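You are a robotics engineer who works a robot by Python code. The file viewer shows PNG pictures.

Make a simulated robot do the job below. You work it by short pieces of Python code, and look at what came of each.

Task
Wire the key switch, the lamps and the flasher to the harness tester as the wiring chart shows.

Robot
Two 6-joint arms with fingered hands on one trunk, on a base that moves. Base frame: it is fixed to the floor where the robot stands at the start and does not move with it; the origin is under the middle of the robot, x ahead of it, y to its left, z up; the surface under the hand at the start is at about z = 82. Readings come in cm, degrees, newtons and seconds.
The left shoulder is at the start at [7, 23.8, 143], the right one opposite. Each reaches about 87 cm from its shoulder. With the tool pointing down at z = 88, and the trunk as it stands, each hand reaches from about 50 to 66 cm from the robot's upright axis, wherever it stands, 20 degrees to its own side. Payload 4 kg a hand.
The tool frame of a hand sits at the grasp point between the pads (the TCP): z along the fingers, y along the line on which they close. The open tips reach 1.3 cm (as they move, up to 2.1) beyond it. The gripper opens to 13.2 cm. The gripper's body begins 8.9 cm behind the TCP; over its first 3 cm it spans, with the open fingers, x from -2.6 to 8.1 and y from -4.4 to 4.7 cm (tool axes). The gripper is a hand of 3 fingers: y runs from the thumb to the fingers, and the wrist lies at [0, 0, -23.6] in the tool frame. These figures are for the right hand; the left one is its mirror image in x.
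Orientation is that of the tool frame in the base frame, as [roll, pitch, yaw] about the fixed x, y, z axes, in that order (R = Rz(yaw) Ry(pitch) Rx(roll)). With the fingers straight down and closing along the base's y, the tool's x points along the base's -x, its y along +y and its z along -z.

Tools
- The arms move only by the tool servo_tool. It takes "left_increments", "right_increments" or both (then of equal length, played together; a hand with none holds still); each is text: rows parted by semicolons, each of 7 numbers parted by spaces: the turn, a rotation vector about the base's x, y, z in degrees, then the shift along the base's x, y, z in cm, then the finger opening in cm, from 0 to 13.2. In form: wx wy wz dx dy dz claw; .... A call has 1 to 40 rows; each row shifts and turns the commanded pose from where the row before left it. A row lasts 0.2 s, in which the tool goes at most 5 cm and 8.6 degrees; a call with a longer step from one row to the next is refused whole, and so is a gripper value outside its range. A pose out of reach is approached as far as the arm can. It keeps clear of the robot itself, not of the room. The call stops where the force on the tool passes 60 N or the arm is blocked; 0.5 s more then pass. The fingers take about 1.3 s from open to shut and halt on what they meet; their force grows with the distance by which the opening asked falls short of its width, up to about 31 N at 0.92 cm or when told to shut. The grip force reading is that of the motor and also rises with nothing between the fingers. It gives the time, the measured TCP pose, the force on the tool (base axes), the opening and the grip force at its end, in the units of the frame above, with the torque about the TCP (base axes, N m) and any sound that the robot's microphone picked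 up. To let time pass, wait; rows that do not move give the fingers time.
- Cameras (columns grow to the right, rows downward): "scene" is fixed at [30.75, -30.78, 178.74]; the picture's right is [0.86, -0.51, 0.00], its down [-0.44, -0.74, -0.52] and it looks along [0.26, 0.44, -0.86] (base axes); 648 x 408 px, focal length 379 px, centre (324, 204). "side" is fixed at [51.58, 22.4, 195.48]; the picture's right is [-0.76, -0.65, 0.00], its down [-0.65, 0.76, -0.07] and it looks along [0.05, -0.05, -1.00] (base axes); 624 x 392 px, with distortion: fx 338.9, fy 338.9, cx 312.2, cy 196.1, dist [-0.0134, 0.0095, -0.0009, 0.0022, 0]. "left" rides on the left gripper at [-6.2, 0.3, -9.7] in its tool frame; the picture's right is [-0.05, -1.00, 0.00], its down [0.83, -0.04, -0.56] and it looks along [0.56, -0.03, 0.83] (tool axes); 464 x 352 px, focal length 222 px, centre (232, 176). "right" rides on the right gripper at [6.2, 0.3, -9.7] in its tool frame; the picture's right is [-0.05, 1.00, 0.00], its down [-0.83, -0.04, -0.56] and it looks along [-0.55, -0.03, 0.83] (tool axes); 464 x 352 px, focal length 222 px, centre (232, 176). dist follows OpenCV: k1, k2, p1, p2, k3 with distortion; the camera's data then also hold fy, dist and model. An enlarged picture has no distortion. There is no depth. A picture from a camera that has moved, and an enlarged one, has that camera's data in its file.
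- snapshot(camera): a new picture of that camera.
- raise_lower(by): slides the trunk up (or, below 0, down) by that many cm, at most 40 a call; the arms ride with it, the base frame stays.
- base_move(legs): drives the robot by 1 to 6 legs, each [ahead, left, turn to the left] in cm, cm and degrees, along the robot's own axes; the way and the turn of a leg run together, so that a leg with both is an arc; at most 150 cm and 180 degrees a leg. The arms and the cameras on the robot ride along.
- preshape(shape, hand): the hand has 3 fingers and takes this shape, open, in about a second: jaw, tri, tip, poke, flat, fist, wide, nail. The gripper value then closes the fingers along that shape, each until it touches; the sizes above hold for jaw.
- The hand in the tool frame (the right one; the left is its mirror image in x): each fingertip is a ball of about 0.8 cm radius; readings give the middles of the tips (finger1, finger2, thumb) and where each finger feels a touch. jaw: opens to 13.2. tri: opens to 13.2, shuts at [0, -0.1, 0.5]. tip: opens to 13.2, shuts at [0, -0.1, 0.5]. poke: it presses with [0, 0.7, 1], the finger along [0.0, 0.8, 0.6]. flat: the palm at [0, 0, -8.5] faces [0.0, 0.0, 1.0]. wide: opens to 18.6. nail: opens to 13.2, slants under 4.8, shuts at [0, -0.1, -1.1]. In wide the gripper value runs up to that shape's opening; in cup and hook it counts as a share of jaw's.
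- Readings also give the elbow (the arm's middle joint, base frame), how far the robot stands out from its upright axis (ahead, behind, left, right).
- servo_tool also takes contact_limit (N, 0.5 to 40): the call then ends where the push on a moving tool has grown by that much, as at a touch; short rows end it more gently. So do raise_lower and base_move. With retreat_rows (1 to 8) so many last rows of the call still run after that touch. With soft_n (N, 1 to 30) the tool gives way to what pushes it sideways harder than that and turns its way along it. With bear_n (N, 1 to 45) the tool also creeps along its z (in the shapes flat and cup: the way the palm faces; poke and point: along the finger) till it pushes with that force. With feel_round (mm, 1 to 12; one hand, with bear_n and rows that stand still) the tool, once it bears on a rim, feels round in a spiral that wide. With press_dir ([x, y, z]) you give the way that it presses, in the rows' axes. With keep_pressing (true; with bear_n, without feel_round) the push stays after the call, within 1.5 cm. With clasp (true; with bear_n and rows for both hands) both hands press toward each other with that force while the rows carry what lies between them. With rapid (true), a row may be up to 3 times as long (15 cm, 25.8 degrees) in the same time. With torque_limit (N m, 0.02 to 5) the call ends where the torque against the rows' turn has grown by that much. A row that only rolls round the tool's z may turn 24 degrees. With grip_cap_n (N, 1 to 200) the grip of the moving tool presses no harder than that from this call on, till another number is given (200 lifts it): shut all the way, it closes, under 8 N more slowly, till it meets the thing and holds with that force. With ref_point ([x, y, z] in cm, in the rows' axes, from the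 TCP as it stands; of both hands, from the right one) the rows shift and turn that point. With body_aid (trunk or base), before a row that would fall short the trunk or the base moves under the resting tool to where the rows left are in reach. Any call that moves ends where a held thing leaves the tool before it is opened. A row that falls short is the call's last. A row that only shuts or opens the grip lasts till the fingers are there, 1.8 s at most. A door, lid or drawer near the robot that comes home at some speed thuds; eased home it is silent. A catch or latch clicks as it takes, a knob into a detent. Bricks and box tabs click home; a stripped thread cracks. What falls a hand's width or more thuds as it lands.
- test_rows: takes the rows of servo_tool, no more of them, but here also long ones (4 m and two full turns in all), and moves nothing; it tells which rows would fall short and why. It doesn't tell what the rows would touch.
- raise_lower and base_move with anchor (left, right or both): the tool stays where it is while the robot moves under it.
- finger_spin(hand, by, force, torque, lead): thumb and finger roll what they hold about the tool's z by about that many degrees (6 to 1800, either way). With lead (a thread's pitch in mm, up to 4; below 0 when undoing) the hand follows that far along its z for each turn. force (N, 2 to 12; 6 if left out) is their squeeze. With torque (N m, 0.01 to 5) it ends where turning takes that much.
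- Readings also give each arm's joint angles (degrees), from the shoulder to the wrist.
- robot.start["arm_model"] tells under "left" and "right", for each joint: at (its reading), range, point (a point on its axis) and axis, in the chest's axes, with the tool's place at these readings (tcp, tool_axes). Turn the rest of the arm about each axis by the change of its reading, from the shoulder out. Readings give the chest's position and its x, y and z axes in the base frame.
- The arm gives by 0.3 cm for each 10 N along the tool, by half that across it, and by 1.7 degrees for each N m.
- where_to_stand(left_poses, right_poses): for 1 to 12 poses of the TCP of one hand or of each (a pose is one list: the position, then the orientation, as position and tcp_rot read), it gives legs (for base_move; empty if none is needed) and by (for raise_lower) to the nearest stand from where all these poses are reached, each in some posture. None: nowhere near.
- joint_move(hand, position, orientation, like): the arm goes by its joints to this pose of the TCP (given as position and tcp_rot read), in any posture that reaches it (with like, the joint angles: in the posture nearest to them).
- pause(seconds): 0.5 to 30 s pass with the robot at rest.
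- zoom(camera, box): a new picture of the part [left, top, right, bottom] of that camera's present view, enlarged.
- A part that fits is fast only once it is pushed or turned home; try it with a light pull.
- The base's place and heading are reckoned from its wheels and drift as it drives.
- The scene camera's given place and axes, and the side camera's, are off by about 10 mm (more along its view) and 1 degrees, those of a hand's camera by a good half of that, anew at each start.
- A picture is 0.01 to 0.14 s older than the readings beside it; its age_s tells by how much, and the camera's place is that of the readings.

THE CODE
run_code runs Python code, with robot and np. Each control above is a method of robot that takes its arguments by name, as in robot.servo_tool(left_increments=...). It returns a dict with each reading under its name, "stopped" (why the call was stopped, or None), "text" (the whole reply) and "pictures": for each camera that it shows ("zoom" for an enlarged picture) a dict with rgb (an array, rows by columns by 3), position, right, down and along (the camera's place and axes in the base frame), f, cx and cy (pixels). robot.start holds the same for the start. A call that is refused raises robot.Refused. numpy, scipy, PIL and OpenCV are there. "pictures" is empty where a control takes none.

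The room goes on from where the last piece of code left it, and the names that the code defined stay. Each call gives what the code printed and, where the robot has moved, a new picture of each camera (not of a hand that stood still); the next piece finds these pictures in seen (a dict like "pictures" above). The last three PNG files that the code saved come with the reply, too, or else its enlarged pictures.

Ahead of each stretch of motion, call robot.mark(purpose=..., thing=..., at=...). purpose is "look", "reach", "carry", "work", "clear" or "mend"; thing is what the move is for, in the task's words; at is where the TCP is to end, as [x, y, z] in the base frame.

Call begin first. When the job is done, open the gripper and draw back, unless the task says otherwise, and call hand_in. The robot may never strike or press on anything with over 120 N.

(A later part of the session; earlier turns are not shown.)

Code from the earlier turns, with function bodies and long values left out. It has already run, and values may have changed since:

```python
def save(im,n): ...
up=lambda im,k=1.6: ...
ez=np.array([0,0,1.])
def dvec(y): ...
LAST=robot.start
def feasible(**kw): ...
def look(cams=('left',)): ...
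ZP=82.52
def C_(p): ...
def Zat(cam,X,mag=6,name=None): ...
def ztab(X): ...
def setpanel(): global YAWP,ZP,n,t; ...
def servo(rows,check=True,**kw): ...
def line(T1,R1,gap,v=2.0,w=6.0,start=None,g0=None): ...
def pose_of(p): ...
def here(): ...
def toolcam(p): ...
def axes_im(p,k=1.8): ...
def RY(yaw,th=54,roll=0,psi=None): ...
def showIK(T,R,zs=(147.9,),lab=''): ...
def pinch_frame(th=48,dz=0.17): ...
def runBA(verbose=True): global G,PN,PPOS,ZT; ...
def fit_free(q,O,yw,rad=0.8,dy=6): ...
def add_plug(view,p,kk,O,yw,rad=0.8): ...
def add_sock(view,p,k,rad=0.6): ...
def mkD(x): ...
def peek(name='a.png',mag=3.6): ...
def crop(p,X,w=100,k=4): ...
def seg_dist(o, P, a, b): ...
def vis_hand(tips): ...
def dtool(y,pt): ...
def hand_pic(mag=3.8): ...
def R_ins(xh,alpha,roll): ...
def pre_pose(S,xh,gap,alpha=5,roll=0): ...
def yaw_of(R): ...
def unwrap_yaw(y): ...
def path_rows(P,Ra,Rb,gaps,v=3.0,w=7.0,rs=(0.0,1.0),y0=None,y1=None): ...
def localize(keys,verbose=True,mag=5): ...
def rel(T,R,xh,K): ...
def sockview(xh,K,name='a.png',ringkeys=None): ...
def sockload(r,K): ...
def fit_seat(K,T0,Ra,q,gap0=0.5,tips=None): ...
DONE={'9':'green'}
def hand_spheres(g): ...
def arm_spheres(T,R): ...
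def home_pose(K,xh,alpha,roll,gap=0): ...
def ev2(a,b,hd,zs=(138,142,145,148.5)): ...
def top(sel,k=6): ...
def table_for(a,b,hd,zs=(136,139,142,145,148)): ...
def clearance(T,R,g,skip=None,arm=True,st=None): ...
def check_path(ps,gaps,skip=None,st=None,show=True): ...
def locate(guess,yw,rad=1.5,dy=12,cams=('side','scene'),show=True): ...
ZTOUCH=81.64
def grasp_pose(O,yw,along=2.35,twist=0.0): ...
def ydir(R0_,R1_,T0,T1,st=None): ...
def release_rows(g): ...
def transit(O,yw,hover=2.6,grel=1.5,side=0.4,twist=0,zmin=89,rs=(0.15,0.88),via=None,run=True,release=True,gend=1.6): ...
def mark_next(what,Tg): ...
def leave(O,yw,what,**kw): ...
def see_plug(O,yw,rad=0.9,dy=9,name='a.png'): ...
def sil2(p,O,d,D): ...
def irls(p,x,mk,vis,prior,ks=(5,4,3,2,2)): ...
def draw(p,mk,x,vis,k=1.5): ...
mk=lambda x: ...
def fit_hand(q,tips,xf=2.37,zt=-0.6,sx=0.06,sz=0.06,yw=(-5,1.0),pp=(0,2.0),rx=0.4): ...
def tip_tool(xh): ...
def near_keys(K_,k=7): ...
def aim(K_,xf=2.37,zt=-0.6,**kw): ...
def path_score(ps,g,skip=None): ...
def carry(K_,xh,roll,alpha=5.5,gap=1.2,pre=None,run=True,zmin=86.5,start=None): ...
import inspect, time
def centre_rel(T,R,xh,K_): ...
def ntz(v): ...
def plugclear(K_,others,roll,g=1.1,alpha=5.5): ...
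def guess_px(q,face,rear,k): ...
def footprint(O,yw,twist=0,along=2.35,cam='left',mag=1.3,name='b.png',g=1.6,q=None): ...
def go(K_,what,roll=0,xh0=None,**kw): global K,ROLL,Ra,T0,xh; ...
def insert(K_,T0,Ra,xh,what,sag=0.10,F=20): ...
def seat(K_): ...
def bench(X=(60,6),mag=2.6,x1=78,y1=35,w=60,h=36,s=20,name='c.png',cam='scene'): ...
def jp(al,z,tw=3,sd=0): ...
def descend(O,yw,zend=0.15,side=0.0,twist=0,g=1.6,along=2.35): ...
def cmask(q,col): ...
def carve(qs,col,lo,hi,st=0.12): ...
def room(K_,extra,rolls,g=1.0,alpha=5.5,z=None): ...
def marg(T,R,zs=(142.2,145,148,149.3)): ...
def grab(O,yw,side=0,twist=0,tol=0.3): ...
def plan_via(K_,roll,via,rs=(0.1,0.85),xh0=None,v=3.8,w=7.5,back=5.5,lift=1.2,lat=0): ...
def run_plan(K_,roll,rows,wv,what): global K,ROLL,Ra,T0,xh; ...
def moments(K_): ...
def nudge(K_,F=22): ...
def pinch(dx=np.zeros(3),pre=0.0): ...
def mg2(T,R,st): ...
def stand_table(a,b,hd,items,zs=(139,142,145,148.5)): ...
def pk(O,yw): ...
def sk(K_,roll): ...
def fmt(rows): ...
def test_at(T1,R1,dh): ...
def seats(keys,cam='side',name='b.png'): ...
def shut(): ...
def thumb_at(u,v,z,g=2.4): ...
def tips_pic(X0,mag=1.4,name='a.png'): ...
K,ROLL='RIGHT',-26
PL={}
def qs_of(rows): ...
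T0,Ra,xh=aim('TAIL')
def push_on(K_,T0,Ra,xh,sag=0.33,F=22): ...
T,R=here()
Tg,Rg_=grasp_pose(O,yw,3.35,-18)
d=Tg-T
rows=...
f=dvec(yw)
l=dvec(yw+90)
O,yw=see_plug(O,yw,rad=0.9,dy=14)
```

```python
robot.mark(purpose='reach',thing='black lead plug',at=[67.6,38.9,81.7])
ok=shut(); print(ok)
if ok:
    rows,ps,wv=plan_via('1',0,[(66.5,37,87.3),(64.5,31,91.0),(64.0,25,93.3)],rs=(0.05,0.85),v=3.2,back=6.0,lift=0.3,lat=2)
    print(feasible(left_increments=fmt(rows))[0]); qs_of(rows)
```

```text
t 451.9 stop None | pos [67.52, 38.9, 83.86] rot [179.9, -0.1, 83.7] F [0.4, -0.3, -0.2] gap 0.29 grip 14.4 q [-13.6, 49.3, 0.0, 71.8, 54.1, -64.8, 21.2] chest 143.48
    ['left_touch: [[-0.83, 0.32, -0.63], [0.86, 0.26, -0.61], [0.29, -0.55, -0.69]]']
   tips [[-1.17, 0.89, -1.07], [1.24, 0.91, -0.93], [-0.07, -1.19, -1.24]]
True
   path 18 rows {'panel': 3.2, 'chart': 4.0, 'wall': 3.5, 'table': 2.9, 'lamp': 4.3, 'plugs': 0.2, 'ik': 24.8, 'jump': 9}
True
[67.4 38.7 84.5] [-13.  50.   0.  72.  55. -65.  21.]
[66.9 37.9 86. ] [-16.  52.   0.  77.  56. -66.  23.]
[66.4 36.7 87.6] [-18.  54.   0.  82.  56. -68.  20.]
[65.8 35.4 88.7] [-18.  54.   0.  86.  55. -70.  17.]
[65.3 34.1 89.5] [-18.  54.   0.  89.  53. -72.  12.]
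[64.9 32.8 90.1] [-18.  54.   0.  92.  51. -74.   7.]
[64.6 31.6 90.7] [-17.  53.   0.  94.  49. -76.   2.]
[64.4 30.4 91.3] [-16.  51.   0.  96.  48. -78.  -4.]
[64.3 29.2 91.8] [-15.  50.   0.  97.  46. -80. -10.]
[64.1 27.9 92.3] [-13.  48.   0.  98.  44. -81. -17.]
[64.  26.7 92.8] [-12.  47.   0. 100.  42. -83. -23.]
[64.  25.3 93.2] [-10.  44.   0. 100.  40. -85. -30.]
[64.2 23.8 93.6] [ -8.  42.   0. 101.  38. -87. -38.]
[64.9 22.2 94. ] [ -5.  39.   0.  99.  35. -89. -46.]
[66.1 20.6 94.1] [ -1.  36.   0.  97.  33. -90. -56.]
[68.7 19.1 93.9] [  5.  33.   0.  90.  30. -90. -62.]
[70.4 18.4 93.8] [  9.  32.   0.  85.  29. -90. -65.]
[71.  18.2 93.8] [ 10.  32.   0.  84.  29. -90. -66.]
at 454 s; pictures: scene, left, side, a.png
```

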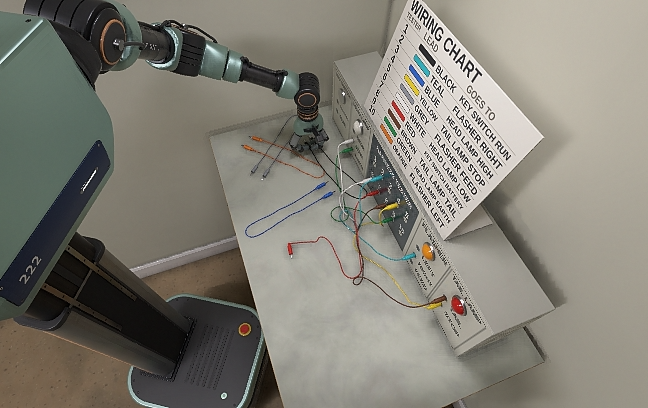

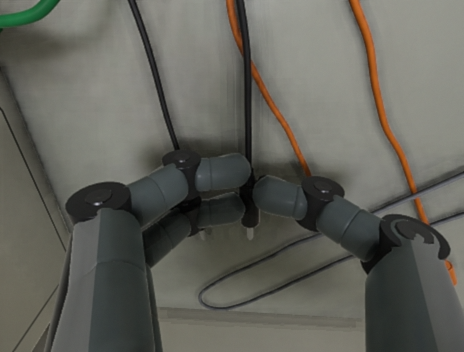

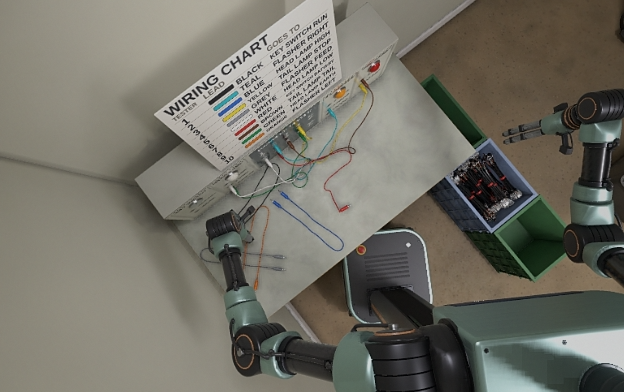

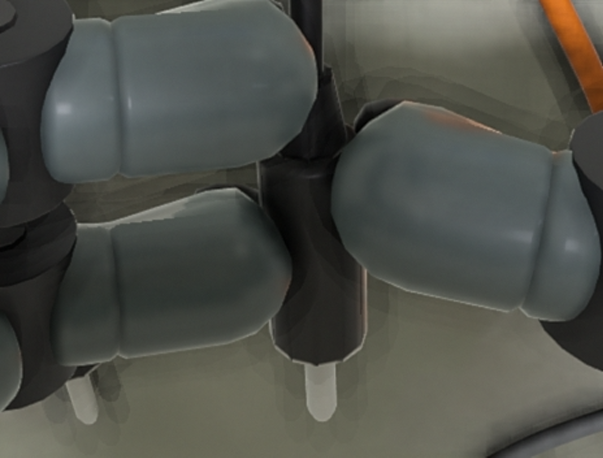

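```python
room('1',[],(0,-8,-14),g=0.3)
rows,ps,wv=plan_via('1',-10,[(66.5,37,87.3),(64.5,31,91.0),(64.0,25,93.3)],rs=(0.05,0.85),v=3.2,back=6.0,lift=0.5,lat=2)
run_plan('1',-10,rows,wv,'black lead plug to tester socket 1')
```

```text
1 [] roll 0 {'panel': 0.57, 'chart': 1.53, 'table': 12.58, 'lamp': 2.61, 'plugs': 0.38} [24, 28, 32]
1 [] roll -8 {'panel': 0.57, 'chart': 1.44, 'table': 12.52, 'lamp': 2.17, 'plugs': 0.78} [30, 33, 37]
1 [] roll -14 {'panel': 0.57, 'chart': 1.33, 'table': 12.2, 'lamp': 1.99, 'plugs': 1.07} [34, 37, 41]
   path 18 rows {'panel': 3.1, 'chart': 3.9, 'wall': 2.7, 'table': 2.9, 'lamp': 4.1, 'plugs': 0.6, 'ik': 28.2, 'jump': 10}
t 461.7 stop None | pos [70.89, 17.94, 93.89] rot [170.2, -6.3, -13.8] F [-0.4, -0.2, -0.8] gap 0.15 grip 19.8 q [5.4, 38.1, 0.0, 85.0, 44.1, -81.5, -65.3] chest 143.48
    ['left_touch: [[-0.8, 0.28, -0.54], [0.87, 0.4, -0.6], [0.21, -0.54, -0.72]]']
rings ['1', '10'] corr [-0.02  0.04  0.03 -0.07  0.24 -0.14] res 0.2
   in hand [ 2.39 -0.2  -0.67 -5.46 -1.28] (27, {0: 0.0, 1: 0.4, 2: 0.3, 3: 0.0, 4: 0.1, 6: 0.2, 7: 0.4}) tip rel [-1.12  0.17 -0.08]
at 465 s; pictures: scene, left, side, a.png
```

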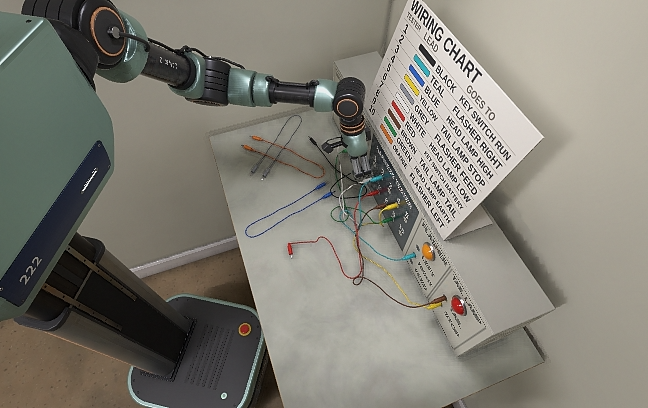

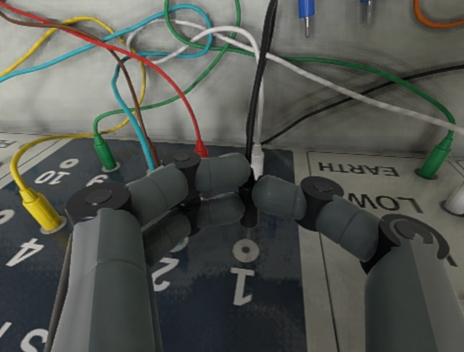

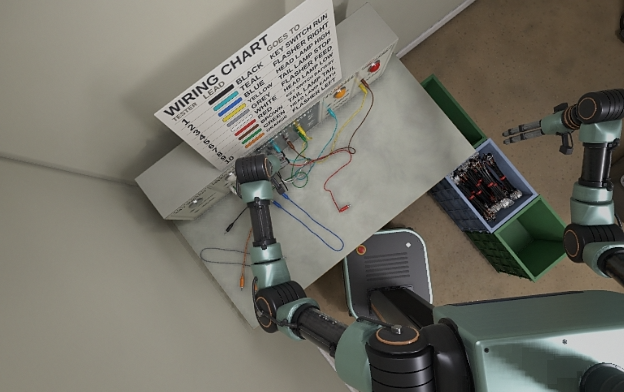

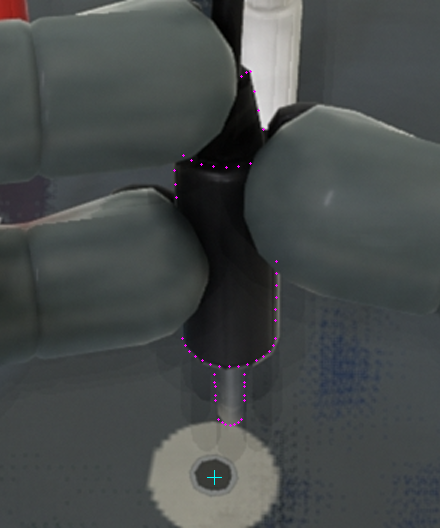

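```python
ok=insert(K,T0,Ra,xh,'black lead plug into tester socket 1',sag=0.33,F=22); print(ok)
```

```text
tip [-1.12  0.17 -0.08] centre [-4.88  0.02 -0.51] lateral after entry [0.   0.14 0.76]
t 466.7 stop None | pos [72.41, 17.62, 94.21] rot [170.1, -6.1, -14.0] F [-2.9, -0.6, -1.0] gap 0.08 grip 27.7 q [8.7, 37.3, 0.0, 81.4, 43.5, -82.3, -67.4] chest 143.7
    ['left_touch: [[-0.82, 0.2, -0.51], [0.85, 0.38, -0.55], [0.23, -0.42, -0.59]]']
   load n,t,z [-2.7 -1.1 -1. ]  moment at socket n,t,z [ 0.    0.01 -0.02]
   depth 0.44 moved t,z -0.04 0.32
t 468.7 stop None | pos [73.32, 17.48, 94.53] rot [170.2, -5.5, -13.8] F [-17.6, 1.3, -3.6] gap 0.03 grip 28.3 q [12.0, 36.7, 0.0, 77.5, 43.1, -83.3, -69.4] chest 143.65
    ['left_touch: [[-0.79, 0.27, -0.57], [1.06, 0.34, -0.41], [0.27, -0.54, -0.56]]', 'heard: snap']
   load n,t,z [-17.5  -1.9  -3.6]  moment at socket n,t,z [-0.03 -0.   -0.01]
   depth 1.36 moved t,z -0.02 0.64
True
at 469 s; pictures: scene, left, side
```

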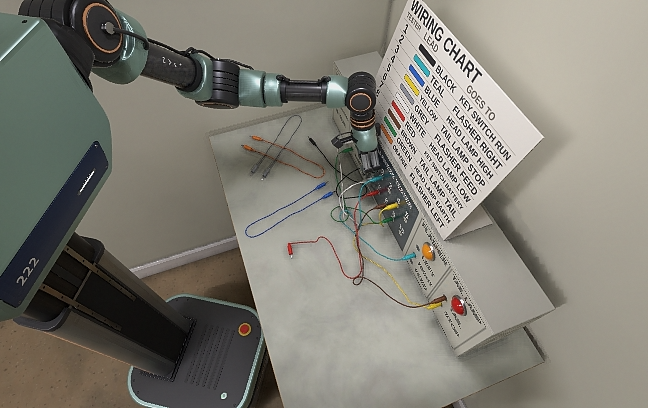

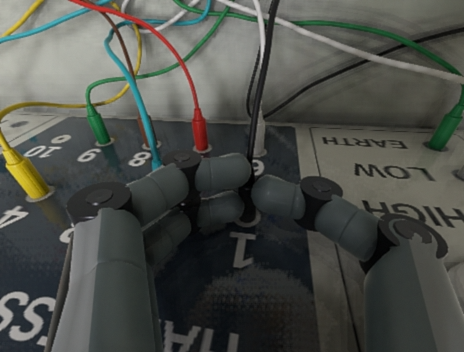

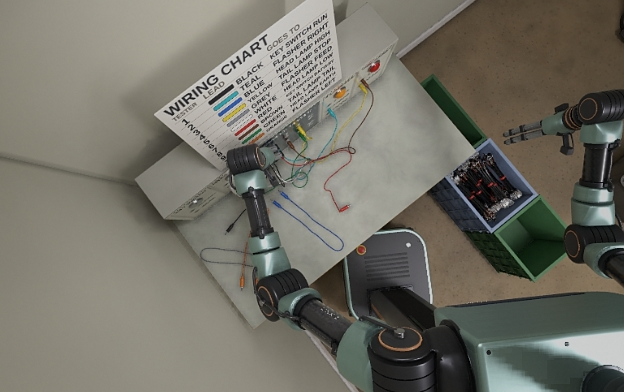

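```python
DONE['1']='black'
O,yw=locate(np.array([70.3,43.3,ZP]),97,rad=1.6,dy=14)
q=Zat('scene',O,5); footprint(O,yw,0,q=q)
room('RUN',[],(-15,-8,-3,3,10,20),g=0.8)
for r_ in (-8,-3,3,10): print(r_,[{k:round(float(v),1) for k,v in clearance(T,R,0.3).items() if k in('wall','ik')} for T,R in sk('RUN',r_)])
q=Zat('scene',np.array([68,20,86.]),5); save(up(q['rgb'],1.6),'c.png')
```

```text
locate side [70.3  43.75 82.49] 94.7 5.9 0.15
   locate scene [70.3  43.72 82.49] 94.6 6.6 0.12
RUN [] roll -15 {'panel': 0.54, 'chart': 1.35, 'table': 6.56, 'lamp': 0.59, 'plugs': 8.63} [6, None, None]
RUN [] roll -8 {'panel': 0.54, 'chart': 1.45, 'table': 6.97, 'lamp': 0.56, 'plugs': 7.94} [20, 7, None]
RUN [] roll -3 {'panel': 0.54, 'chart': 1.48, 'table': 7.09, 'lamp': 0.33, 'plugs': 7.37} [26, 16, None]
RUN [] roll 3 {'panel': 0.54, 'chart': 1.49, 'table': 7.01, 'lamp': 0.29, 'plugs': 6.71} [30, 22, 9]
RUN [] roll 10 {'panel': 0.54, 'chart': 1.43, 'table': 6.87, 'lamp': 0.13, 'plugs': 6.02} [32, 27, 16]
RUN [] roll 20 {'panel': 0.54, 'chart': 1.25, 'table': 6.28, 'lamp': -0.01, 'plugs': 5.21} [36, 30, 20]
-8 [{'wall': 0.6, 'ik': 13.9}, {'wall': 0.5, 'ik': 22.7}]
-3 [{'wall': 2.5, 'ik': 21.1}, {'wall': 2.4, 'ik': 22.8}]
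3 [{'wall': 4.7, 'ik': 26.8}, {'wall': 2.7, 'ik': 23.8}]
10 [{'wall': 5.2, 'ik': 31.2}, {'wall': 3.4, 'ik': 26.2}]
at 469 s; pictures: l.png, b.png, c.png
```

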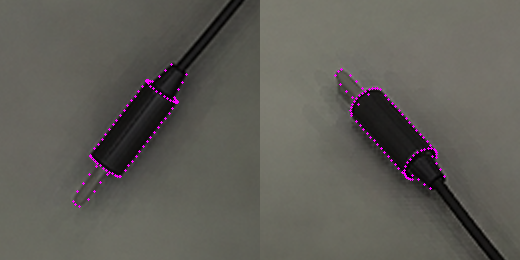

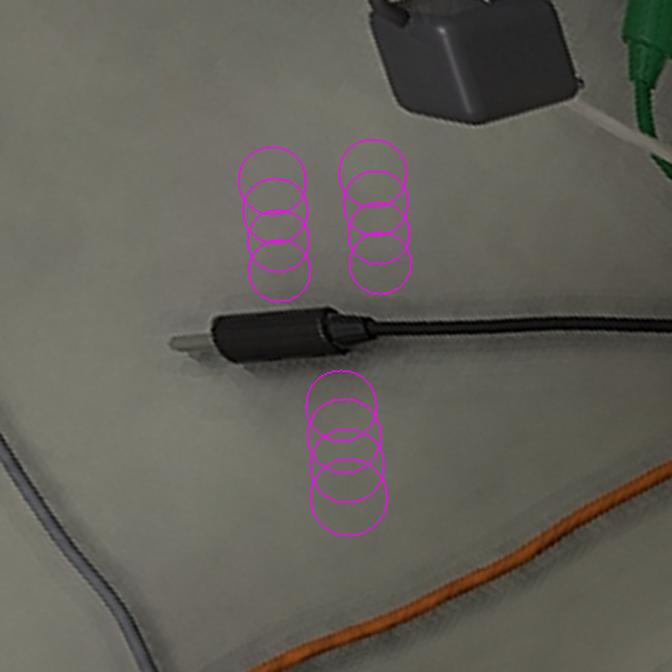

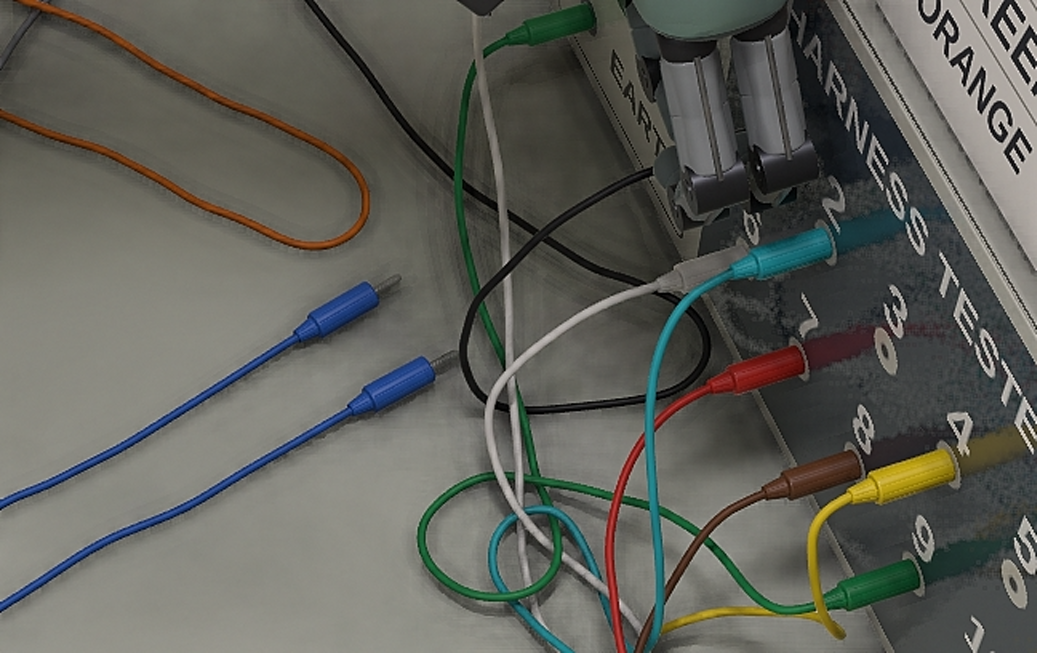

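```python
O=O+[-0.05,-0.2,0]
via=[(65.5,26,94.0),(66.5,35,90.0),(69.5,40.3,86.0)]
rows,Tg=transit(O,yw,hover=2.3,grel=1.2,side=0,via=via,run=False); print(feasible(left_increments=fmt(rows))[0])
leave(O,yw,'black lead plug',hover=2.3,grel=1.2,side=0,via=via)
time.sleep(0.5); O,yw=see_plug(O,yw,rad=0.9,dy=9)
```

```text
path 19 rows {'panel': 1.3, 'chart': 2.1, 'wall': 3.2, 'table': 2.3, 'lamp': 2.5, 'plugs': 0.8, 'ik': 27.9, 'jump': 10}
True
   path 19 rows {'panel': 1.3, 'chart': 2.1, 'wall': 3.2, 'table': 2.3, 'lamp': 2.5, 'plugs': 0.8, 'ik': 27.9, 'jump': 10}
   path 19 rows {'panel': 1.3, 'chart': 2.1, 'wall': 3.2, 'table': 2.3, 'lamp': 2.5, 'plugs': 0.8, 'ik': 27.9, 'jump': 10}
t 473.5 stop None | pos [70.35, 41.35, 83.98] rot [-179.7, -0.8, 94.4] F [-0.2, 0.2, 0.1] gap 1.6 grip 0.0 q [-7.2, 49.4, 0.0, 61.5, 55.3, -65.7, 23.8] chest 143.66
   seen [70.51 43.51 82.49] 94.4 4.7 0.4 in tool [2.11 0.08 1.64] TCP z cam/read 84.1 83.98
at 473 s; pictures: scene, left, side, a.png
```

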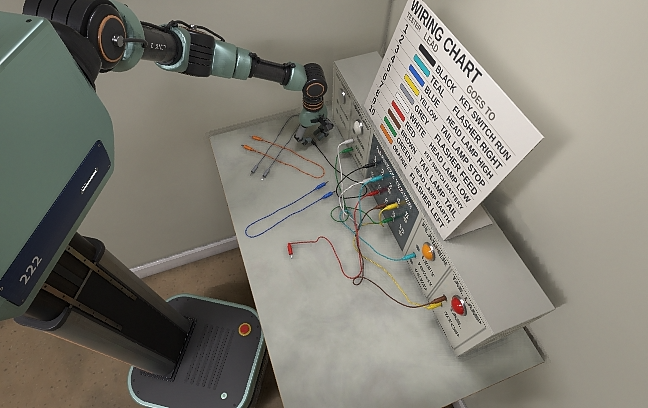

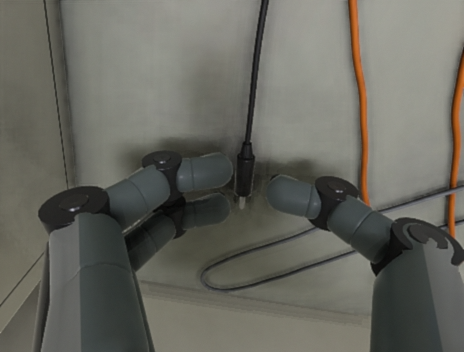

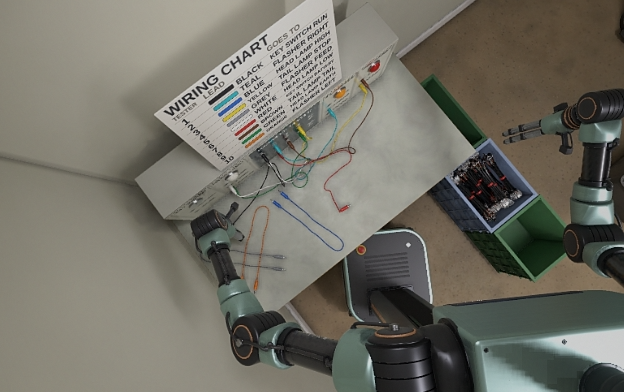

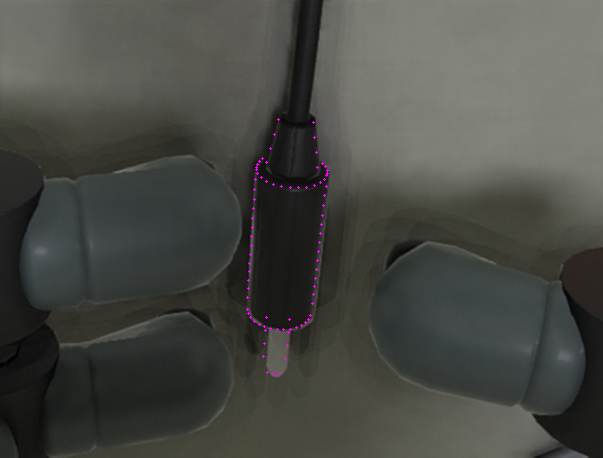

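```python
ok=grab(O,yw); print(ok)
if ok:
    rows,ps,wv=plan_via('RUN',-4,[(70.3,42.5,86.3)],rs=(0.0,0.8),v=2.6,back=4.0,lift=0.1,lat=-0.5)
    print(feasible(left_increments=fmt(rows))[0]); print(np.array([p[0] for p in ps]).round(1))
```

```text
t 474.7 stop None | pos [70.61, 41.04, 81.78] rot [179.9, 0.2, 94.3] F [0.9, -0.6, 0.2] gap 1.6 grip 0.0 q [-3.1, 46.0, 0.0, 55.1, 53.2, -63.6, 19.6] chest 143.66
   seen [70.27 43.51 82.49] 94.4 4.9 0.38 in tool [ 2.51 -0.16 -0.63] TCP z cam/read 81.86 81.78
t 475.6 stop None | pos [70.52, 41.11, 81.72] rot [179.9, 0.1, 94.3] F [0.0, 1.5, 2.5] gap 1.65 grip 0.0 q [-2.8, 45.7, 0.0, 54.3, 53.0, -63.3, 19.1] chest 143.61
    ['left_touch: [[-1.21, 1.6, -0.23], [1.19, 1.65, -0.32], [-0.01, -1.69, -0.28]]']
t 477.1 stop None | pos [70.76, 41.05, 83.98] rot [179.9, 0.1, 94.3] F [0.7, -0.2, -0.1] gap 0.29 grip 28.0 q [-6.7, 49.1, 0.0, 60.8, 55.6, -65.0, 23.0] chest 143.6
    ['left_touch: [[-0.93, 0.3, -0.8], [1.13, 0.45, -0.8], [0.07, -0.47, -0.89]]']
   tips [[-1.18, 0.84, -1.27], [1.24, 0.93, -1.2], [0.06, -1.06, -1.17]]
True
   path 18 rows {'panel': 2.9, 'chart': 3.9, 'wall': 1.8, 'table': 2.4, 'lamp': 2.9, 'plugs': 4.4, 'ik': 22.5, 'jump': 11}
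True
[[70.7 41.2 83.8]
 [70.6 41.2 84. ]
 [70.5 41.5 84.6]
 [70.4 41.8 85.2]
 [70.3 42.1 85.7]
 [70.3 42.3 86.1]
 [70.3 42.6 86.4]
 [70.4 43.  86.8]
 [70.5 43.4 87.2]
 [70.7 43.8 87.5]
 [70.9 44.3 87.8]
 [71.1 44.7 88.1]
 [71.4 45.  88.3]
 [71.7 45.2 88.4]
 [72.1 45.2 88.4]
 [72.8 45.3 88.4]
 [73.8 45.3 88.3]
 [75.4 45.1 88.3]
 [75.9 45.  88.3]]
at 477 s; pictures: scene, left, side, a.png
```

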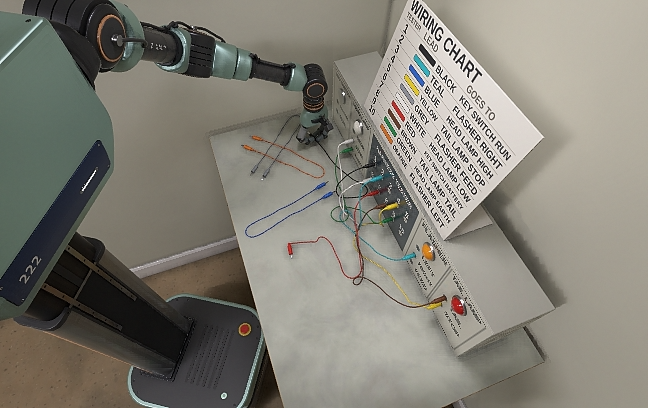

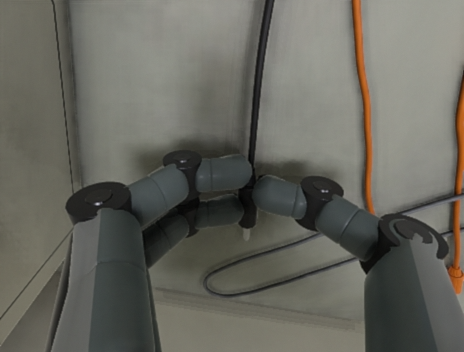

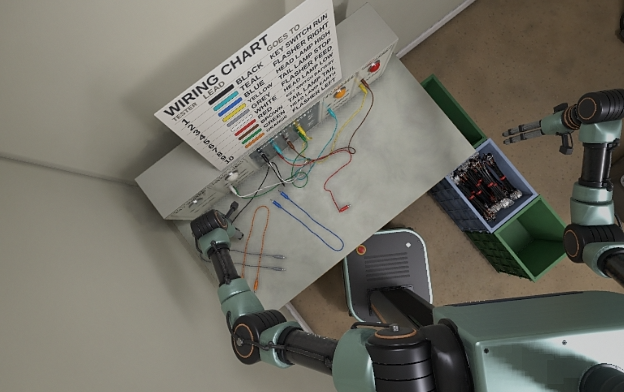

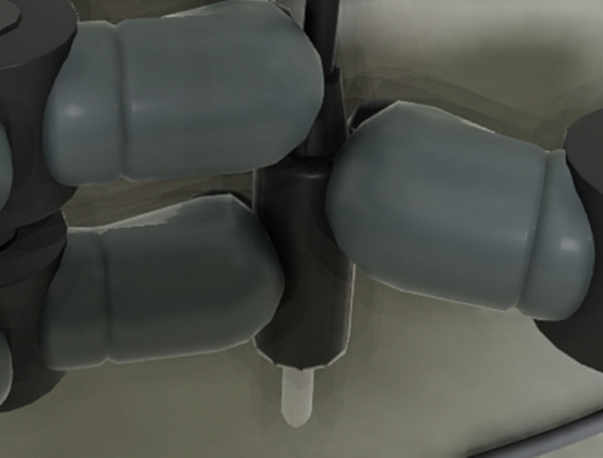

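```python
run_plan('RUN',-4,rows,wv,'black lead plug to key switch RUN')
```

```text
t 481.2 stop None | pos [75.74, 44.84, 88.54] rot [176.4, -5.9, -14.3] F [0.4, 0.2, -0.3] gap 0.27 grip 27.8 q [-7.4, 57.4, 0.0, 55.3, 70.9, -60.1, -95.8] chest 143.62
    ['left_touch: [[-0.99, 0.28, -0.77], [1.1, 0.34, -0.91], [0.15, -0.53, -0.87]]']
rings ['RUN', 'BATT'] corr [ 0.01  0.04  0.03 -0.06  0.27 -0.16] res 0.2
   in hand [ 2.41 -0.12 -0.73 -3.44 -1.93] (24, {0: -0.6, 1: -0.9, 2: 0.6, 3: -0.1, 4: -0.5, 6: 0.3, 7: -0.1}) tip rel [-1.32  0.16  0.07]
at 481 s; pictures: scene, left, side, a.png
```

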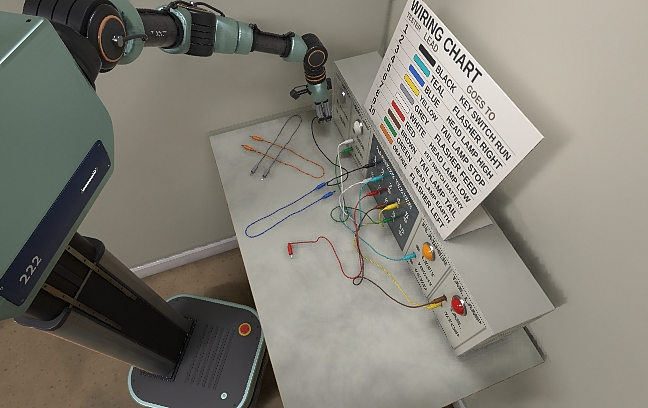

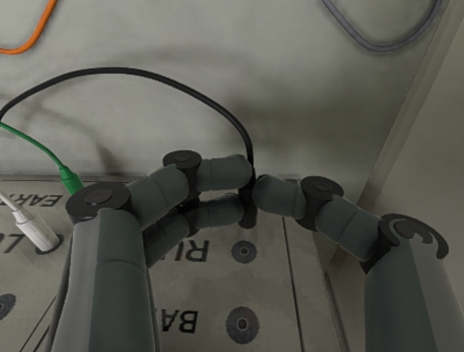

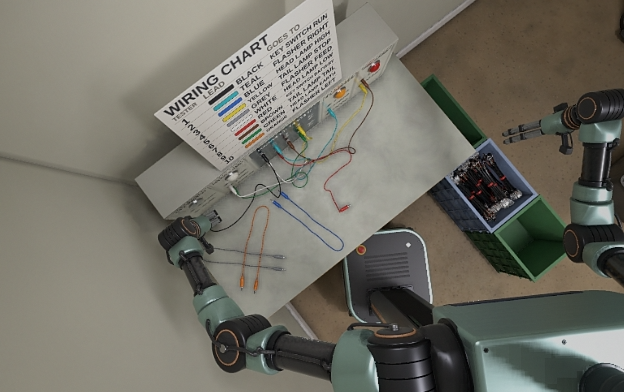

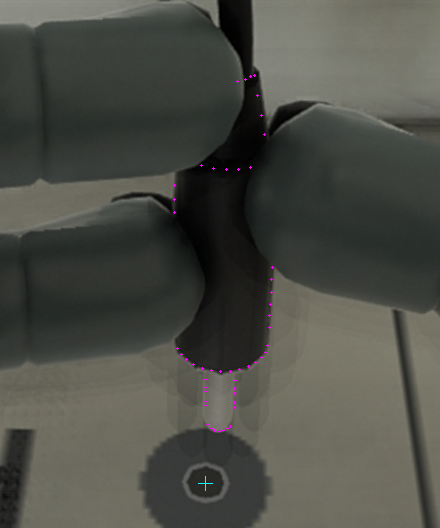

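```python
ok=insert(K,T0,Ra,xh,'black lead plug into key switch RUN',sag=0.33,F=22); print(ok)
```

```text
tip [-1.32  0.16  0.07] centre [-5.11  0.19 -0.43] lateral after entry [ 0.   -0.03  0.83]
t 482.4 stop None | pos [77.29, 44.41, 88.41] rot [176.3, -5.5, -14.4] F [-1.3, -0.4, -1.9] gap 0.27 grip 28.1 q [0.4, 54.8, 0.0, 48.8, 66.7, -62.9, -99.6] chest 143.62
    ['left_touch: [[-0.98, 0.35, -0.85], [0.98, 0.47, -0.9], [0.23, -0.46, -0.83]]']
   load n,t,z [-1.2 -0.6 -1.9]  moment at socket n,t,z [ 0.   -0.    0.05]
   depth 0.28 moved t,z -0.15 -0.13
t 484.1 stop None | pos [78.44, 44.23, 88.94] rot [176.2, -4.9, -14.2] F [-20.3, 4.3, -2.4] gap 0.04 grip 28.5 q [8.7, 52.8, 0.0, 41.1, 62.3, -65.5, -103.6] chest 143.51
    ['left_touch: [[-0.97, 0.27, -0.72], [0.98, 0.44, -0.65], [0.25, -0.44, -0.57]]', 'heard: snap']
   load n,t,z [-20.7   0.6  -2.4]  moment at socket n,t,z [ 0.01  0.02 -0.03]
   depth 1.44 moved t,z -0.12 0.4
True
at 484 s; pictures: scene, left, side
```

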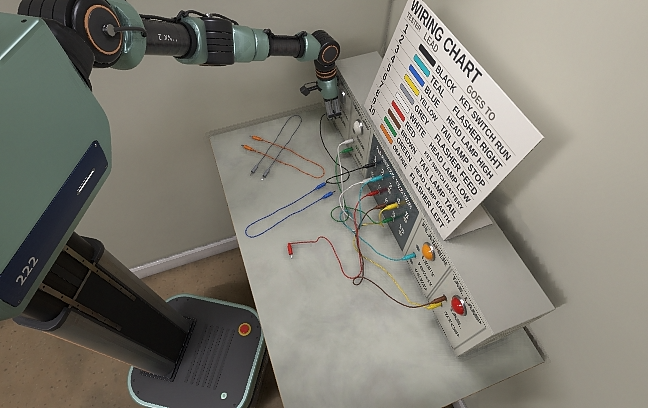

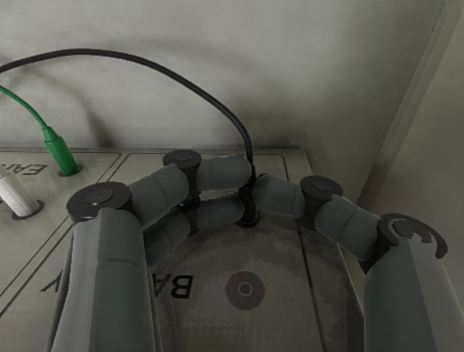

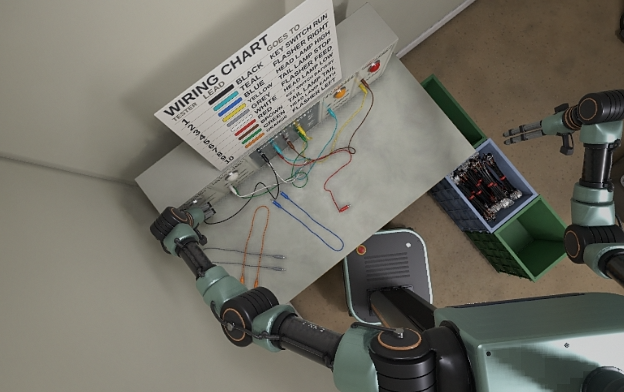

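```python
DONE['RUN']='black'
look(('scene','side'))
q1=Zat('side',np.array([65,24,83.]),6); q2=Zat('scene',np.array([65,24,83.]),6); save(np.vstack([up(q1['rgb'],1.6)[:,:990],up(q2['rgb'],1.6)[:,:990]]),'b.png')
PL['blue0']=locate(PL['blue0'][0],PL['blue0'][1],rad=1.0,dy=10,show=False); PL['blue1']=locate(PL['blue1'][0],PL['blue1'][1],rad=1.0,dy=10,show=False)
ims=[footprint(*PL[k],tw,q=q1,name=None) for k,tw in (('blue0',0),('blue1',0))]; save(up(np.hstack(ims),1.3),'c.png')
```

```text
locate side [65.4  26.07 82.49] 4.9 6.5 0.26
   locate scene [65.4  26.06 82.49] 4.7 6.7 0.22
   locate side [65.5  22.05 82.49] 2.1 6.3 0.27
   locate scene [65.49 22.07 82.49] 2.3 6.5 0.24
at 484 s; pictures: b.png, c.png
```

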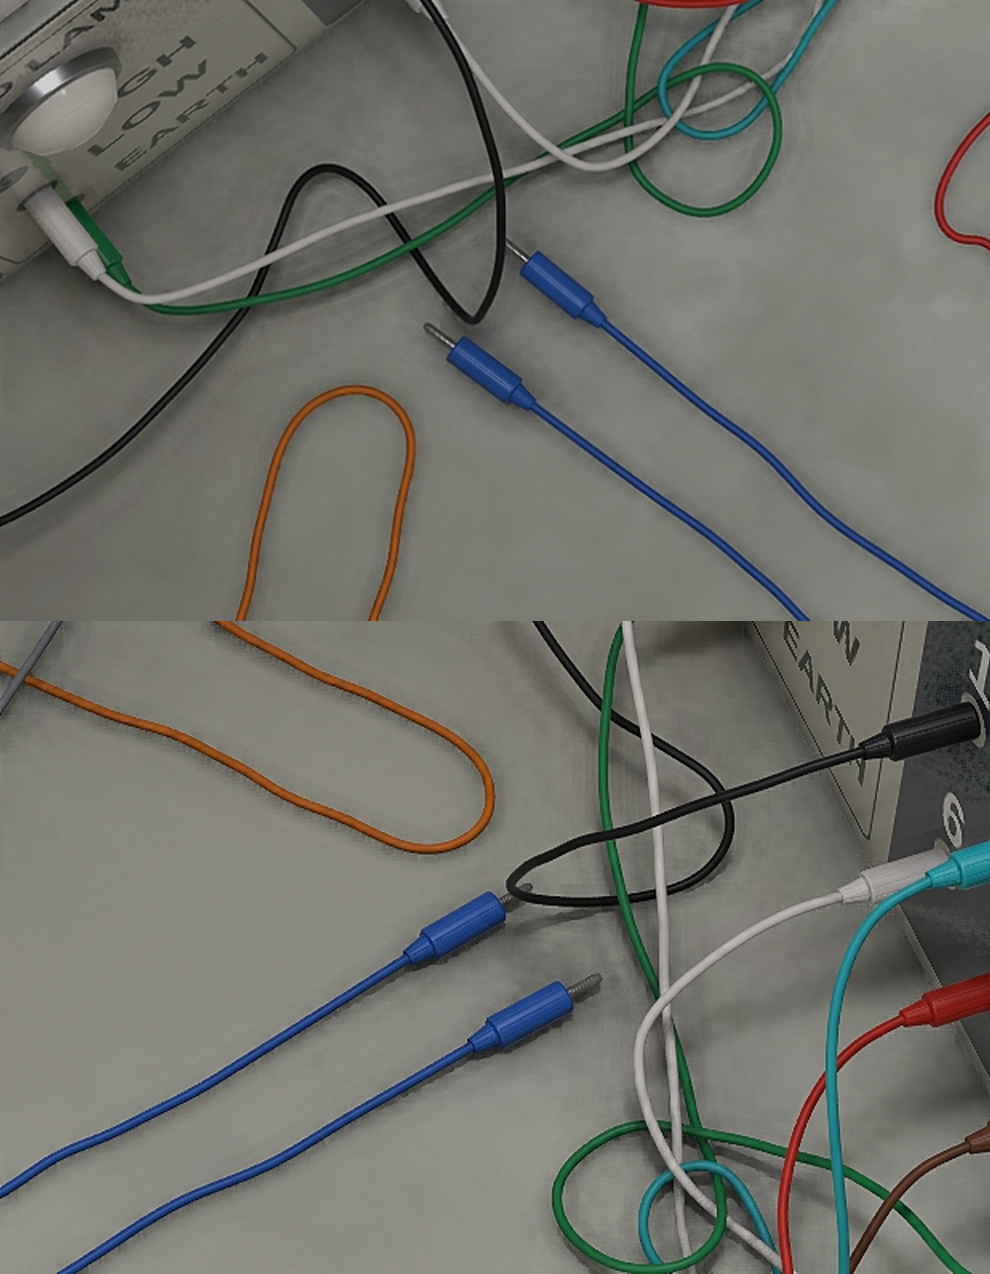

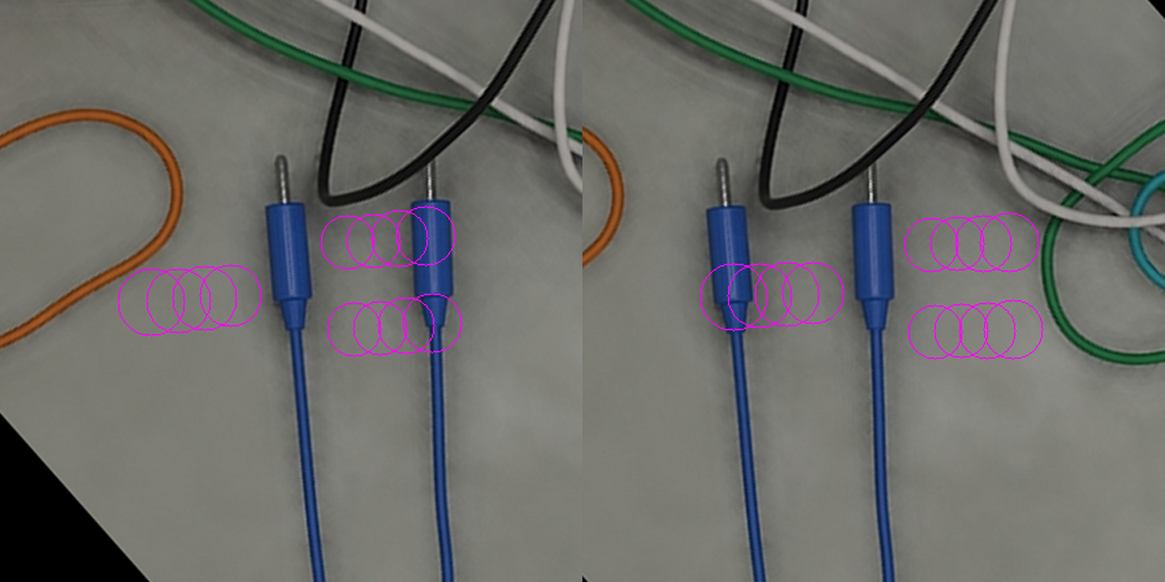

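```python
O,yw=PL['blue1']; O=O+[0,-0.15,0]
Ob_=O-1.3*dvec(yw)
via=[(66.5,40,91.0),(61.5,30,89.0),(61.3,23,86.0)]
rows,Tg=transit(Ob_,yw,hover=2.2,grel=1.2,side=0,twist=8,via=via,run=False); print(feasible(left_increments=fmt(rows))[0])
leave(Ob_,yw,'blue lead plug',hover=2.2,grel=1.2,side=0,twist=8,via=via)
time.sleep(0.5); O,yw=see_plug(O,yw,rad=0.9,dy=9); footprint(O,yw,8,3.65)
```

```text
path 13 rows {'panel': 0.8, 'chart': 1.7, 'wall': -0.4, 'table': 2.2, 'lamp': 0.5, 'plugs': 6.5, 'ik': 11.9, 'jump': 16}
True
   path 13 rows {'panel': 0.8, 'chart': 1.7, 'wall': -0.4, 'table': 2.2, 'lamp': 0.5, 'plugs': 6.5, 'ik': 11.9, 'jump': 16}
   path 13 rows {'panel': 0.8, 'chart': 1.7, 'wall': -0.4, 'table': 2.2, 'lamp': 0.5, 'plugs': 6.5, 'ik': 11.9, 'jump': 16}
Traceback (most recent call last):
  File "code237", line 5, in <module>
    leave(Ob_,yw,'blue lead plug',hover=2.2,grel=1.2,side=0,twist=8,via=via)
    ~~~~~^^^^^^^^^^^^^^^^^^^^^^^^^^^^^^^^^^^^^^^^^^^^^^^^^^^^^^^^^^^^^^^^^^^
  File "code70", line 35, in leave
    transit(O,yw,**kw)
    ~~~~~~~^^^^^^^^^^^
  File "code70", line 28, in transit
    assert w['ik']>0 and w['jump']<25 and min(w['panel'],w['lamp'],w['plugs'],w['wall'],w['chart'])>-0.25, w
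           ^^^^^^^^^^^^^^^^^^^^^^^^^^^^^^^^^^^^^^^^^^^^^^^^^^^^^^^^^^^^^^^^^^^^^^^^^^^^^^^^^^^^^^^^^^^^^^
AssertionError: {'panel': 0.8, 'chart': 1.7, 'wall': -0.4, 'table': 2.2, 'lamp': 0.5, 'plugs': 6.5, 'ik': 11.9, 'jump': 16}
at 484 s; pictures: scene, side
```

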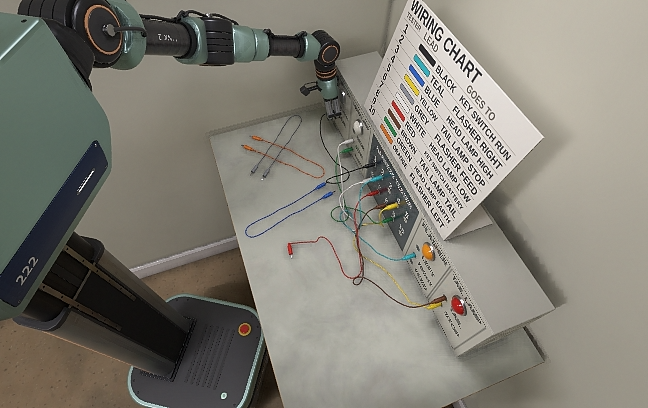

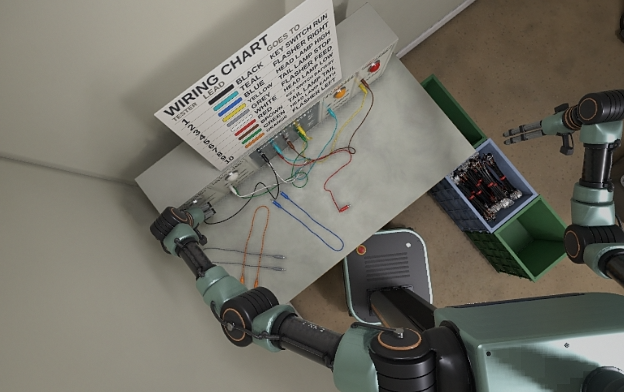

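```python
via=[(70.0,41.0,90.6),(65.0,34.0,89.8),(61.8,26.5,87.3),(61.6,22.7,85.2)]
leave(Ob_,yw,'blue lead plug',hover=2.2,grel=1.2,side=0,twist=8,via=via,rs=(0.08,0.7))
time.sleep(0.5); O,yw=see_plug(O,yw,rad=0.9,dy=9); footprint(O,yw,8,3.65)
```

```text
path 13 rows {'panel': 0.7, 'chart': 1.6, 'wall': 1.2, 'table': 2.2, 'lamp': 0.5, 'plugs': 5.7, 'ik': 19.3, 'jump': 14}
   path 13 rows {'panel': 0.7, 'chart': 1.6, 'wall': 1.2, 'table': 2.2, 'lamp': 0.5, 'plugs': 5.7, 'ik': 19.3, 'jump': 14}
t 487.7 stop None | pos [61.71, 21.76, 84.05] rot [-179.7, -0.8, 9.9] F [0.2, 0.8, 0.1] gap 1.59 grip 0.0 q [-4.4, 27.5, 0.0, 85.4, 27.0, -81.2, -39.6] chest 143.67
   seen [65.63 21.9  82.49] 2.6 5.6 0.42 in tool [3.64 0.58 1.6 ] TCP z cam/read 84.04 84.05
at 488 s; pictures: scene, left, side, a.png, b.png
```

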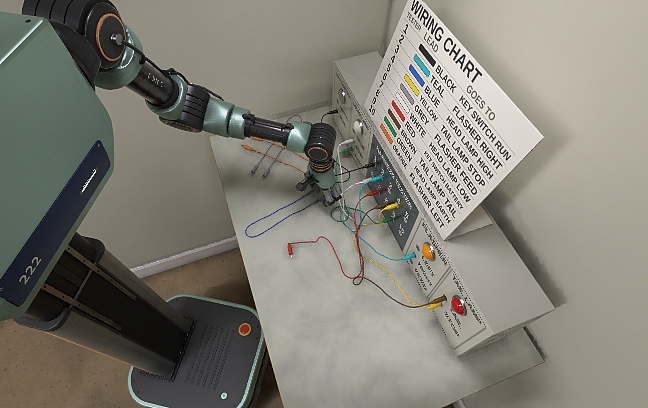

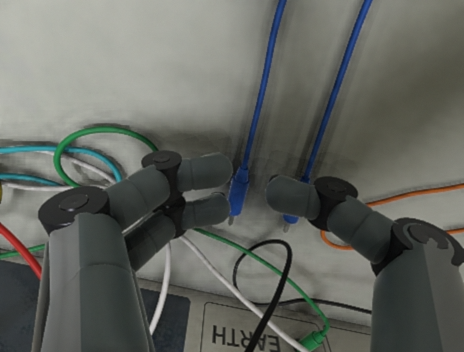

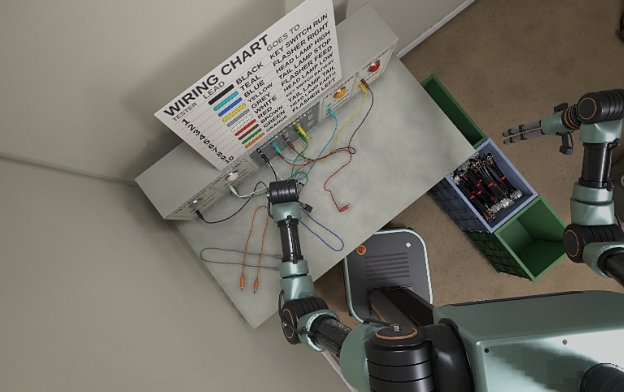

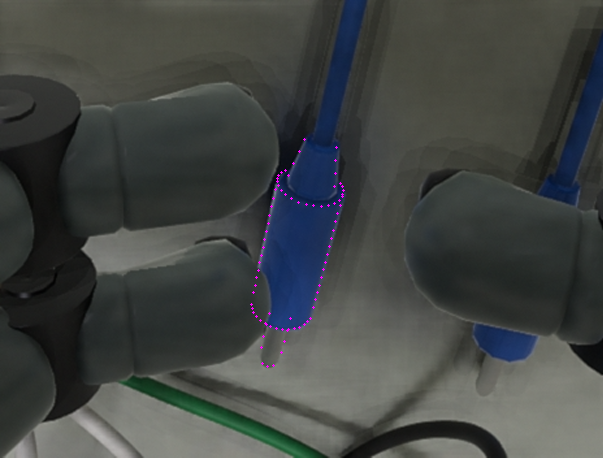

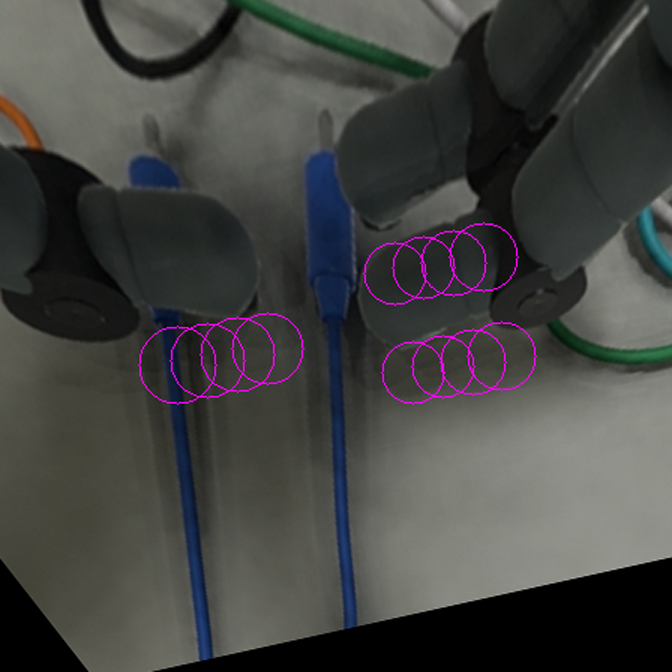

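```python
def land_slide(O,yw,twist,back,lat=0.0,turn=0.0):
    rows,Tg=descend(O,yw,along=2.35+back,twist=twist,zend=0.12); r=servo(rows)
    T,R=here(); f=dvec(yw); l=dvec(yw+90)
    pre=float(np.clip(0.5*(T[2]+LAST['left_position'][2])-81.72,0,0.25))
    e=np.r_[(O-2.35*f-T)[:2],0]+lat*l; N=max(2,int(np.ceil(np.linalg.norm(e)/0.5)))
    r=servo([[0,0,0,0,0,-pre,1.6],[0,0,0,0,0,0,1.6]]+[[0,0,turn/N,*(e/N),1.6]]*N+[[0,0,0,0,0,0,1.6]],bear_n=2.5)
    return see_plug(O,yw,rad=0.9,dy=14)
O,yw=land_slide(O,yw,8,1.25)
```

```text
t 489.0 stop None | pos [61.76, 21.57, 81.73] rot [179.9, -0.2, 10.3] F [0.5, 0.7, 0.9] gap 1.59 grip 0.1 q [-2.9, 25.6, 0.0, 80.3, 26.0, -77.9, -41.4] chest 143.67
t 490.5 stop None | pos [63.13, 21.61, 81.68] rot [179.9, -0.2, 10.3] F [-1.3, -1.0, 3.1] gap 1.56 grip 0.2 q [-0.6, 25.9, 0.0, 77.0, 26.5, -77.3, -42.8] chest 143.56
    ['left_touch: [[-1.11, 1.45, -0.28], [1.12, 1.61, -0.29], [-0.02, -1.75, -0.27]]']
   seen [65.71 21.85 82.49] 1.7 5.7 0.71 in tool [ 2.57  0.16 -0.66] TCP z cam/read 81.81 81.68
at 491 s; pictures: scene, left, side, a.png
```

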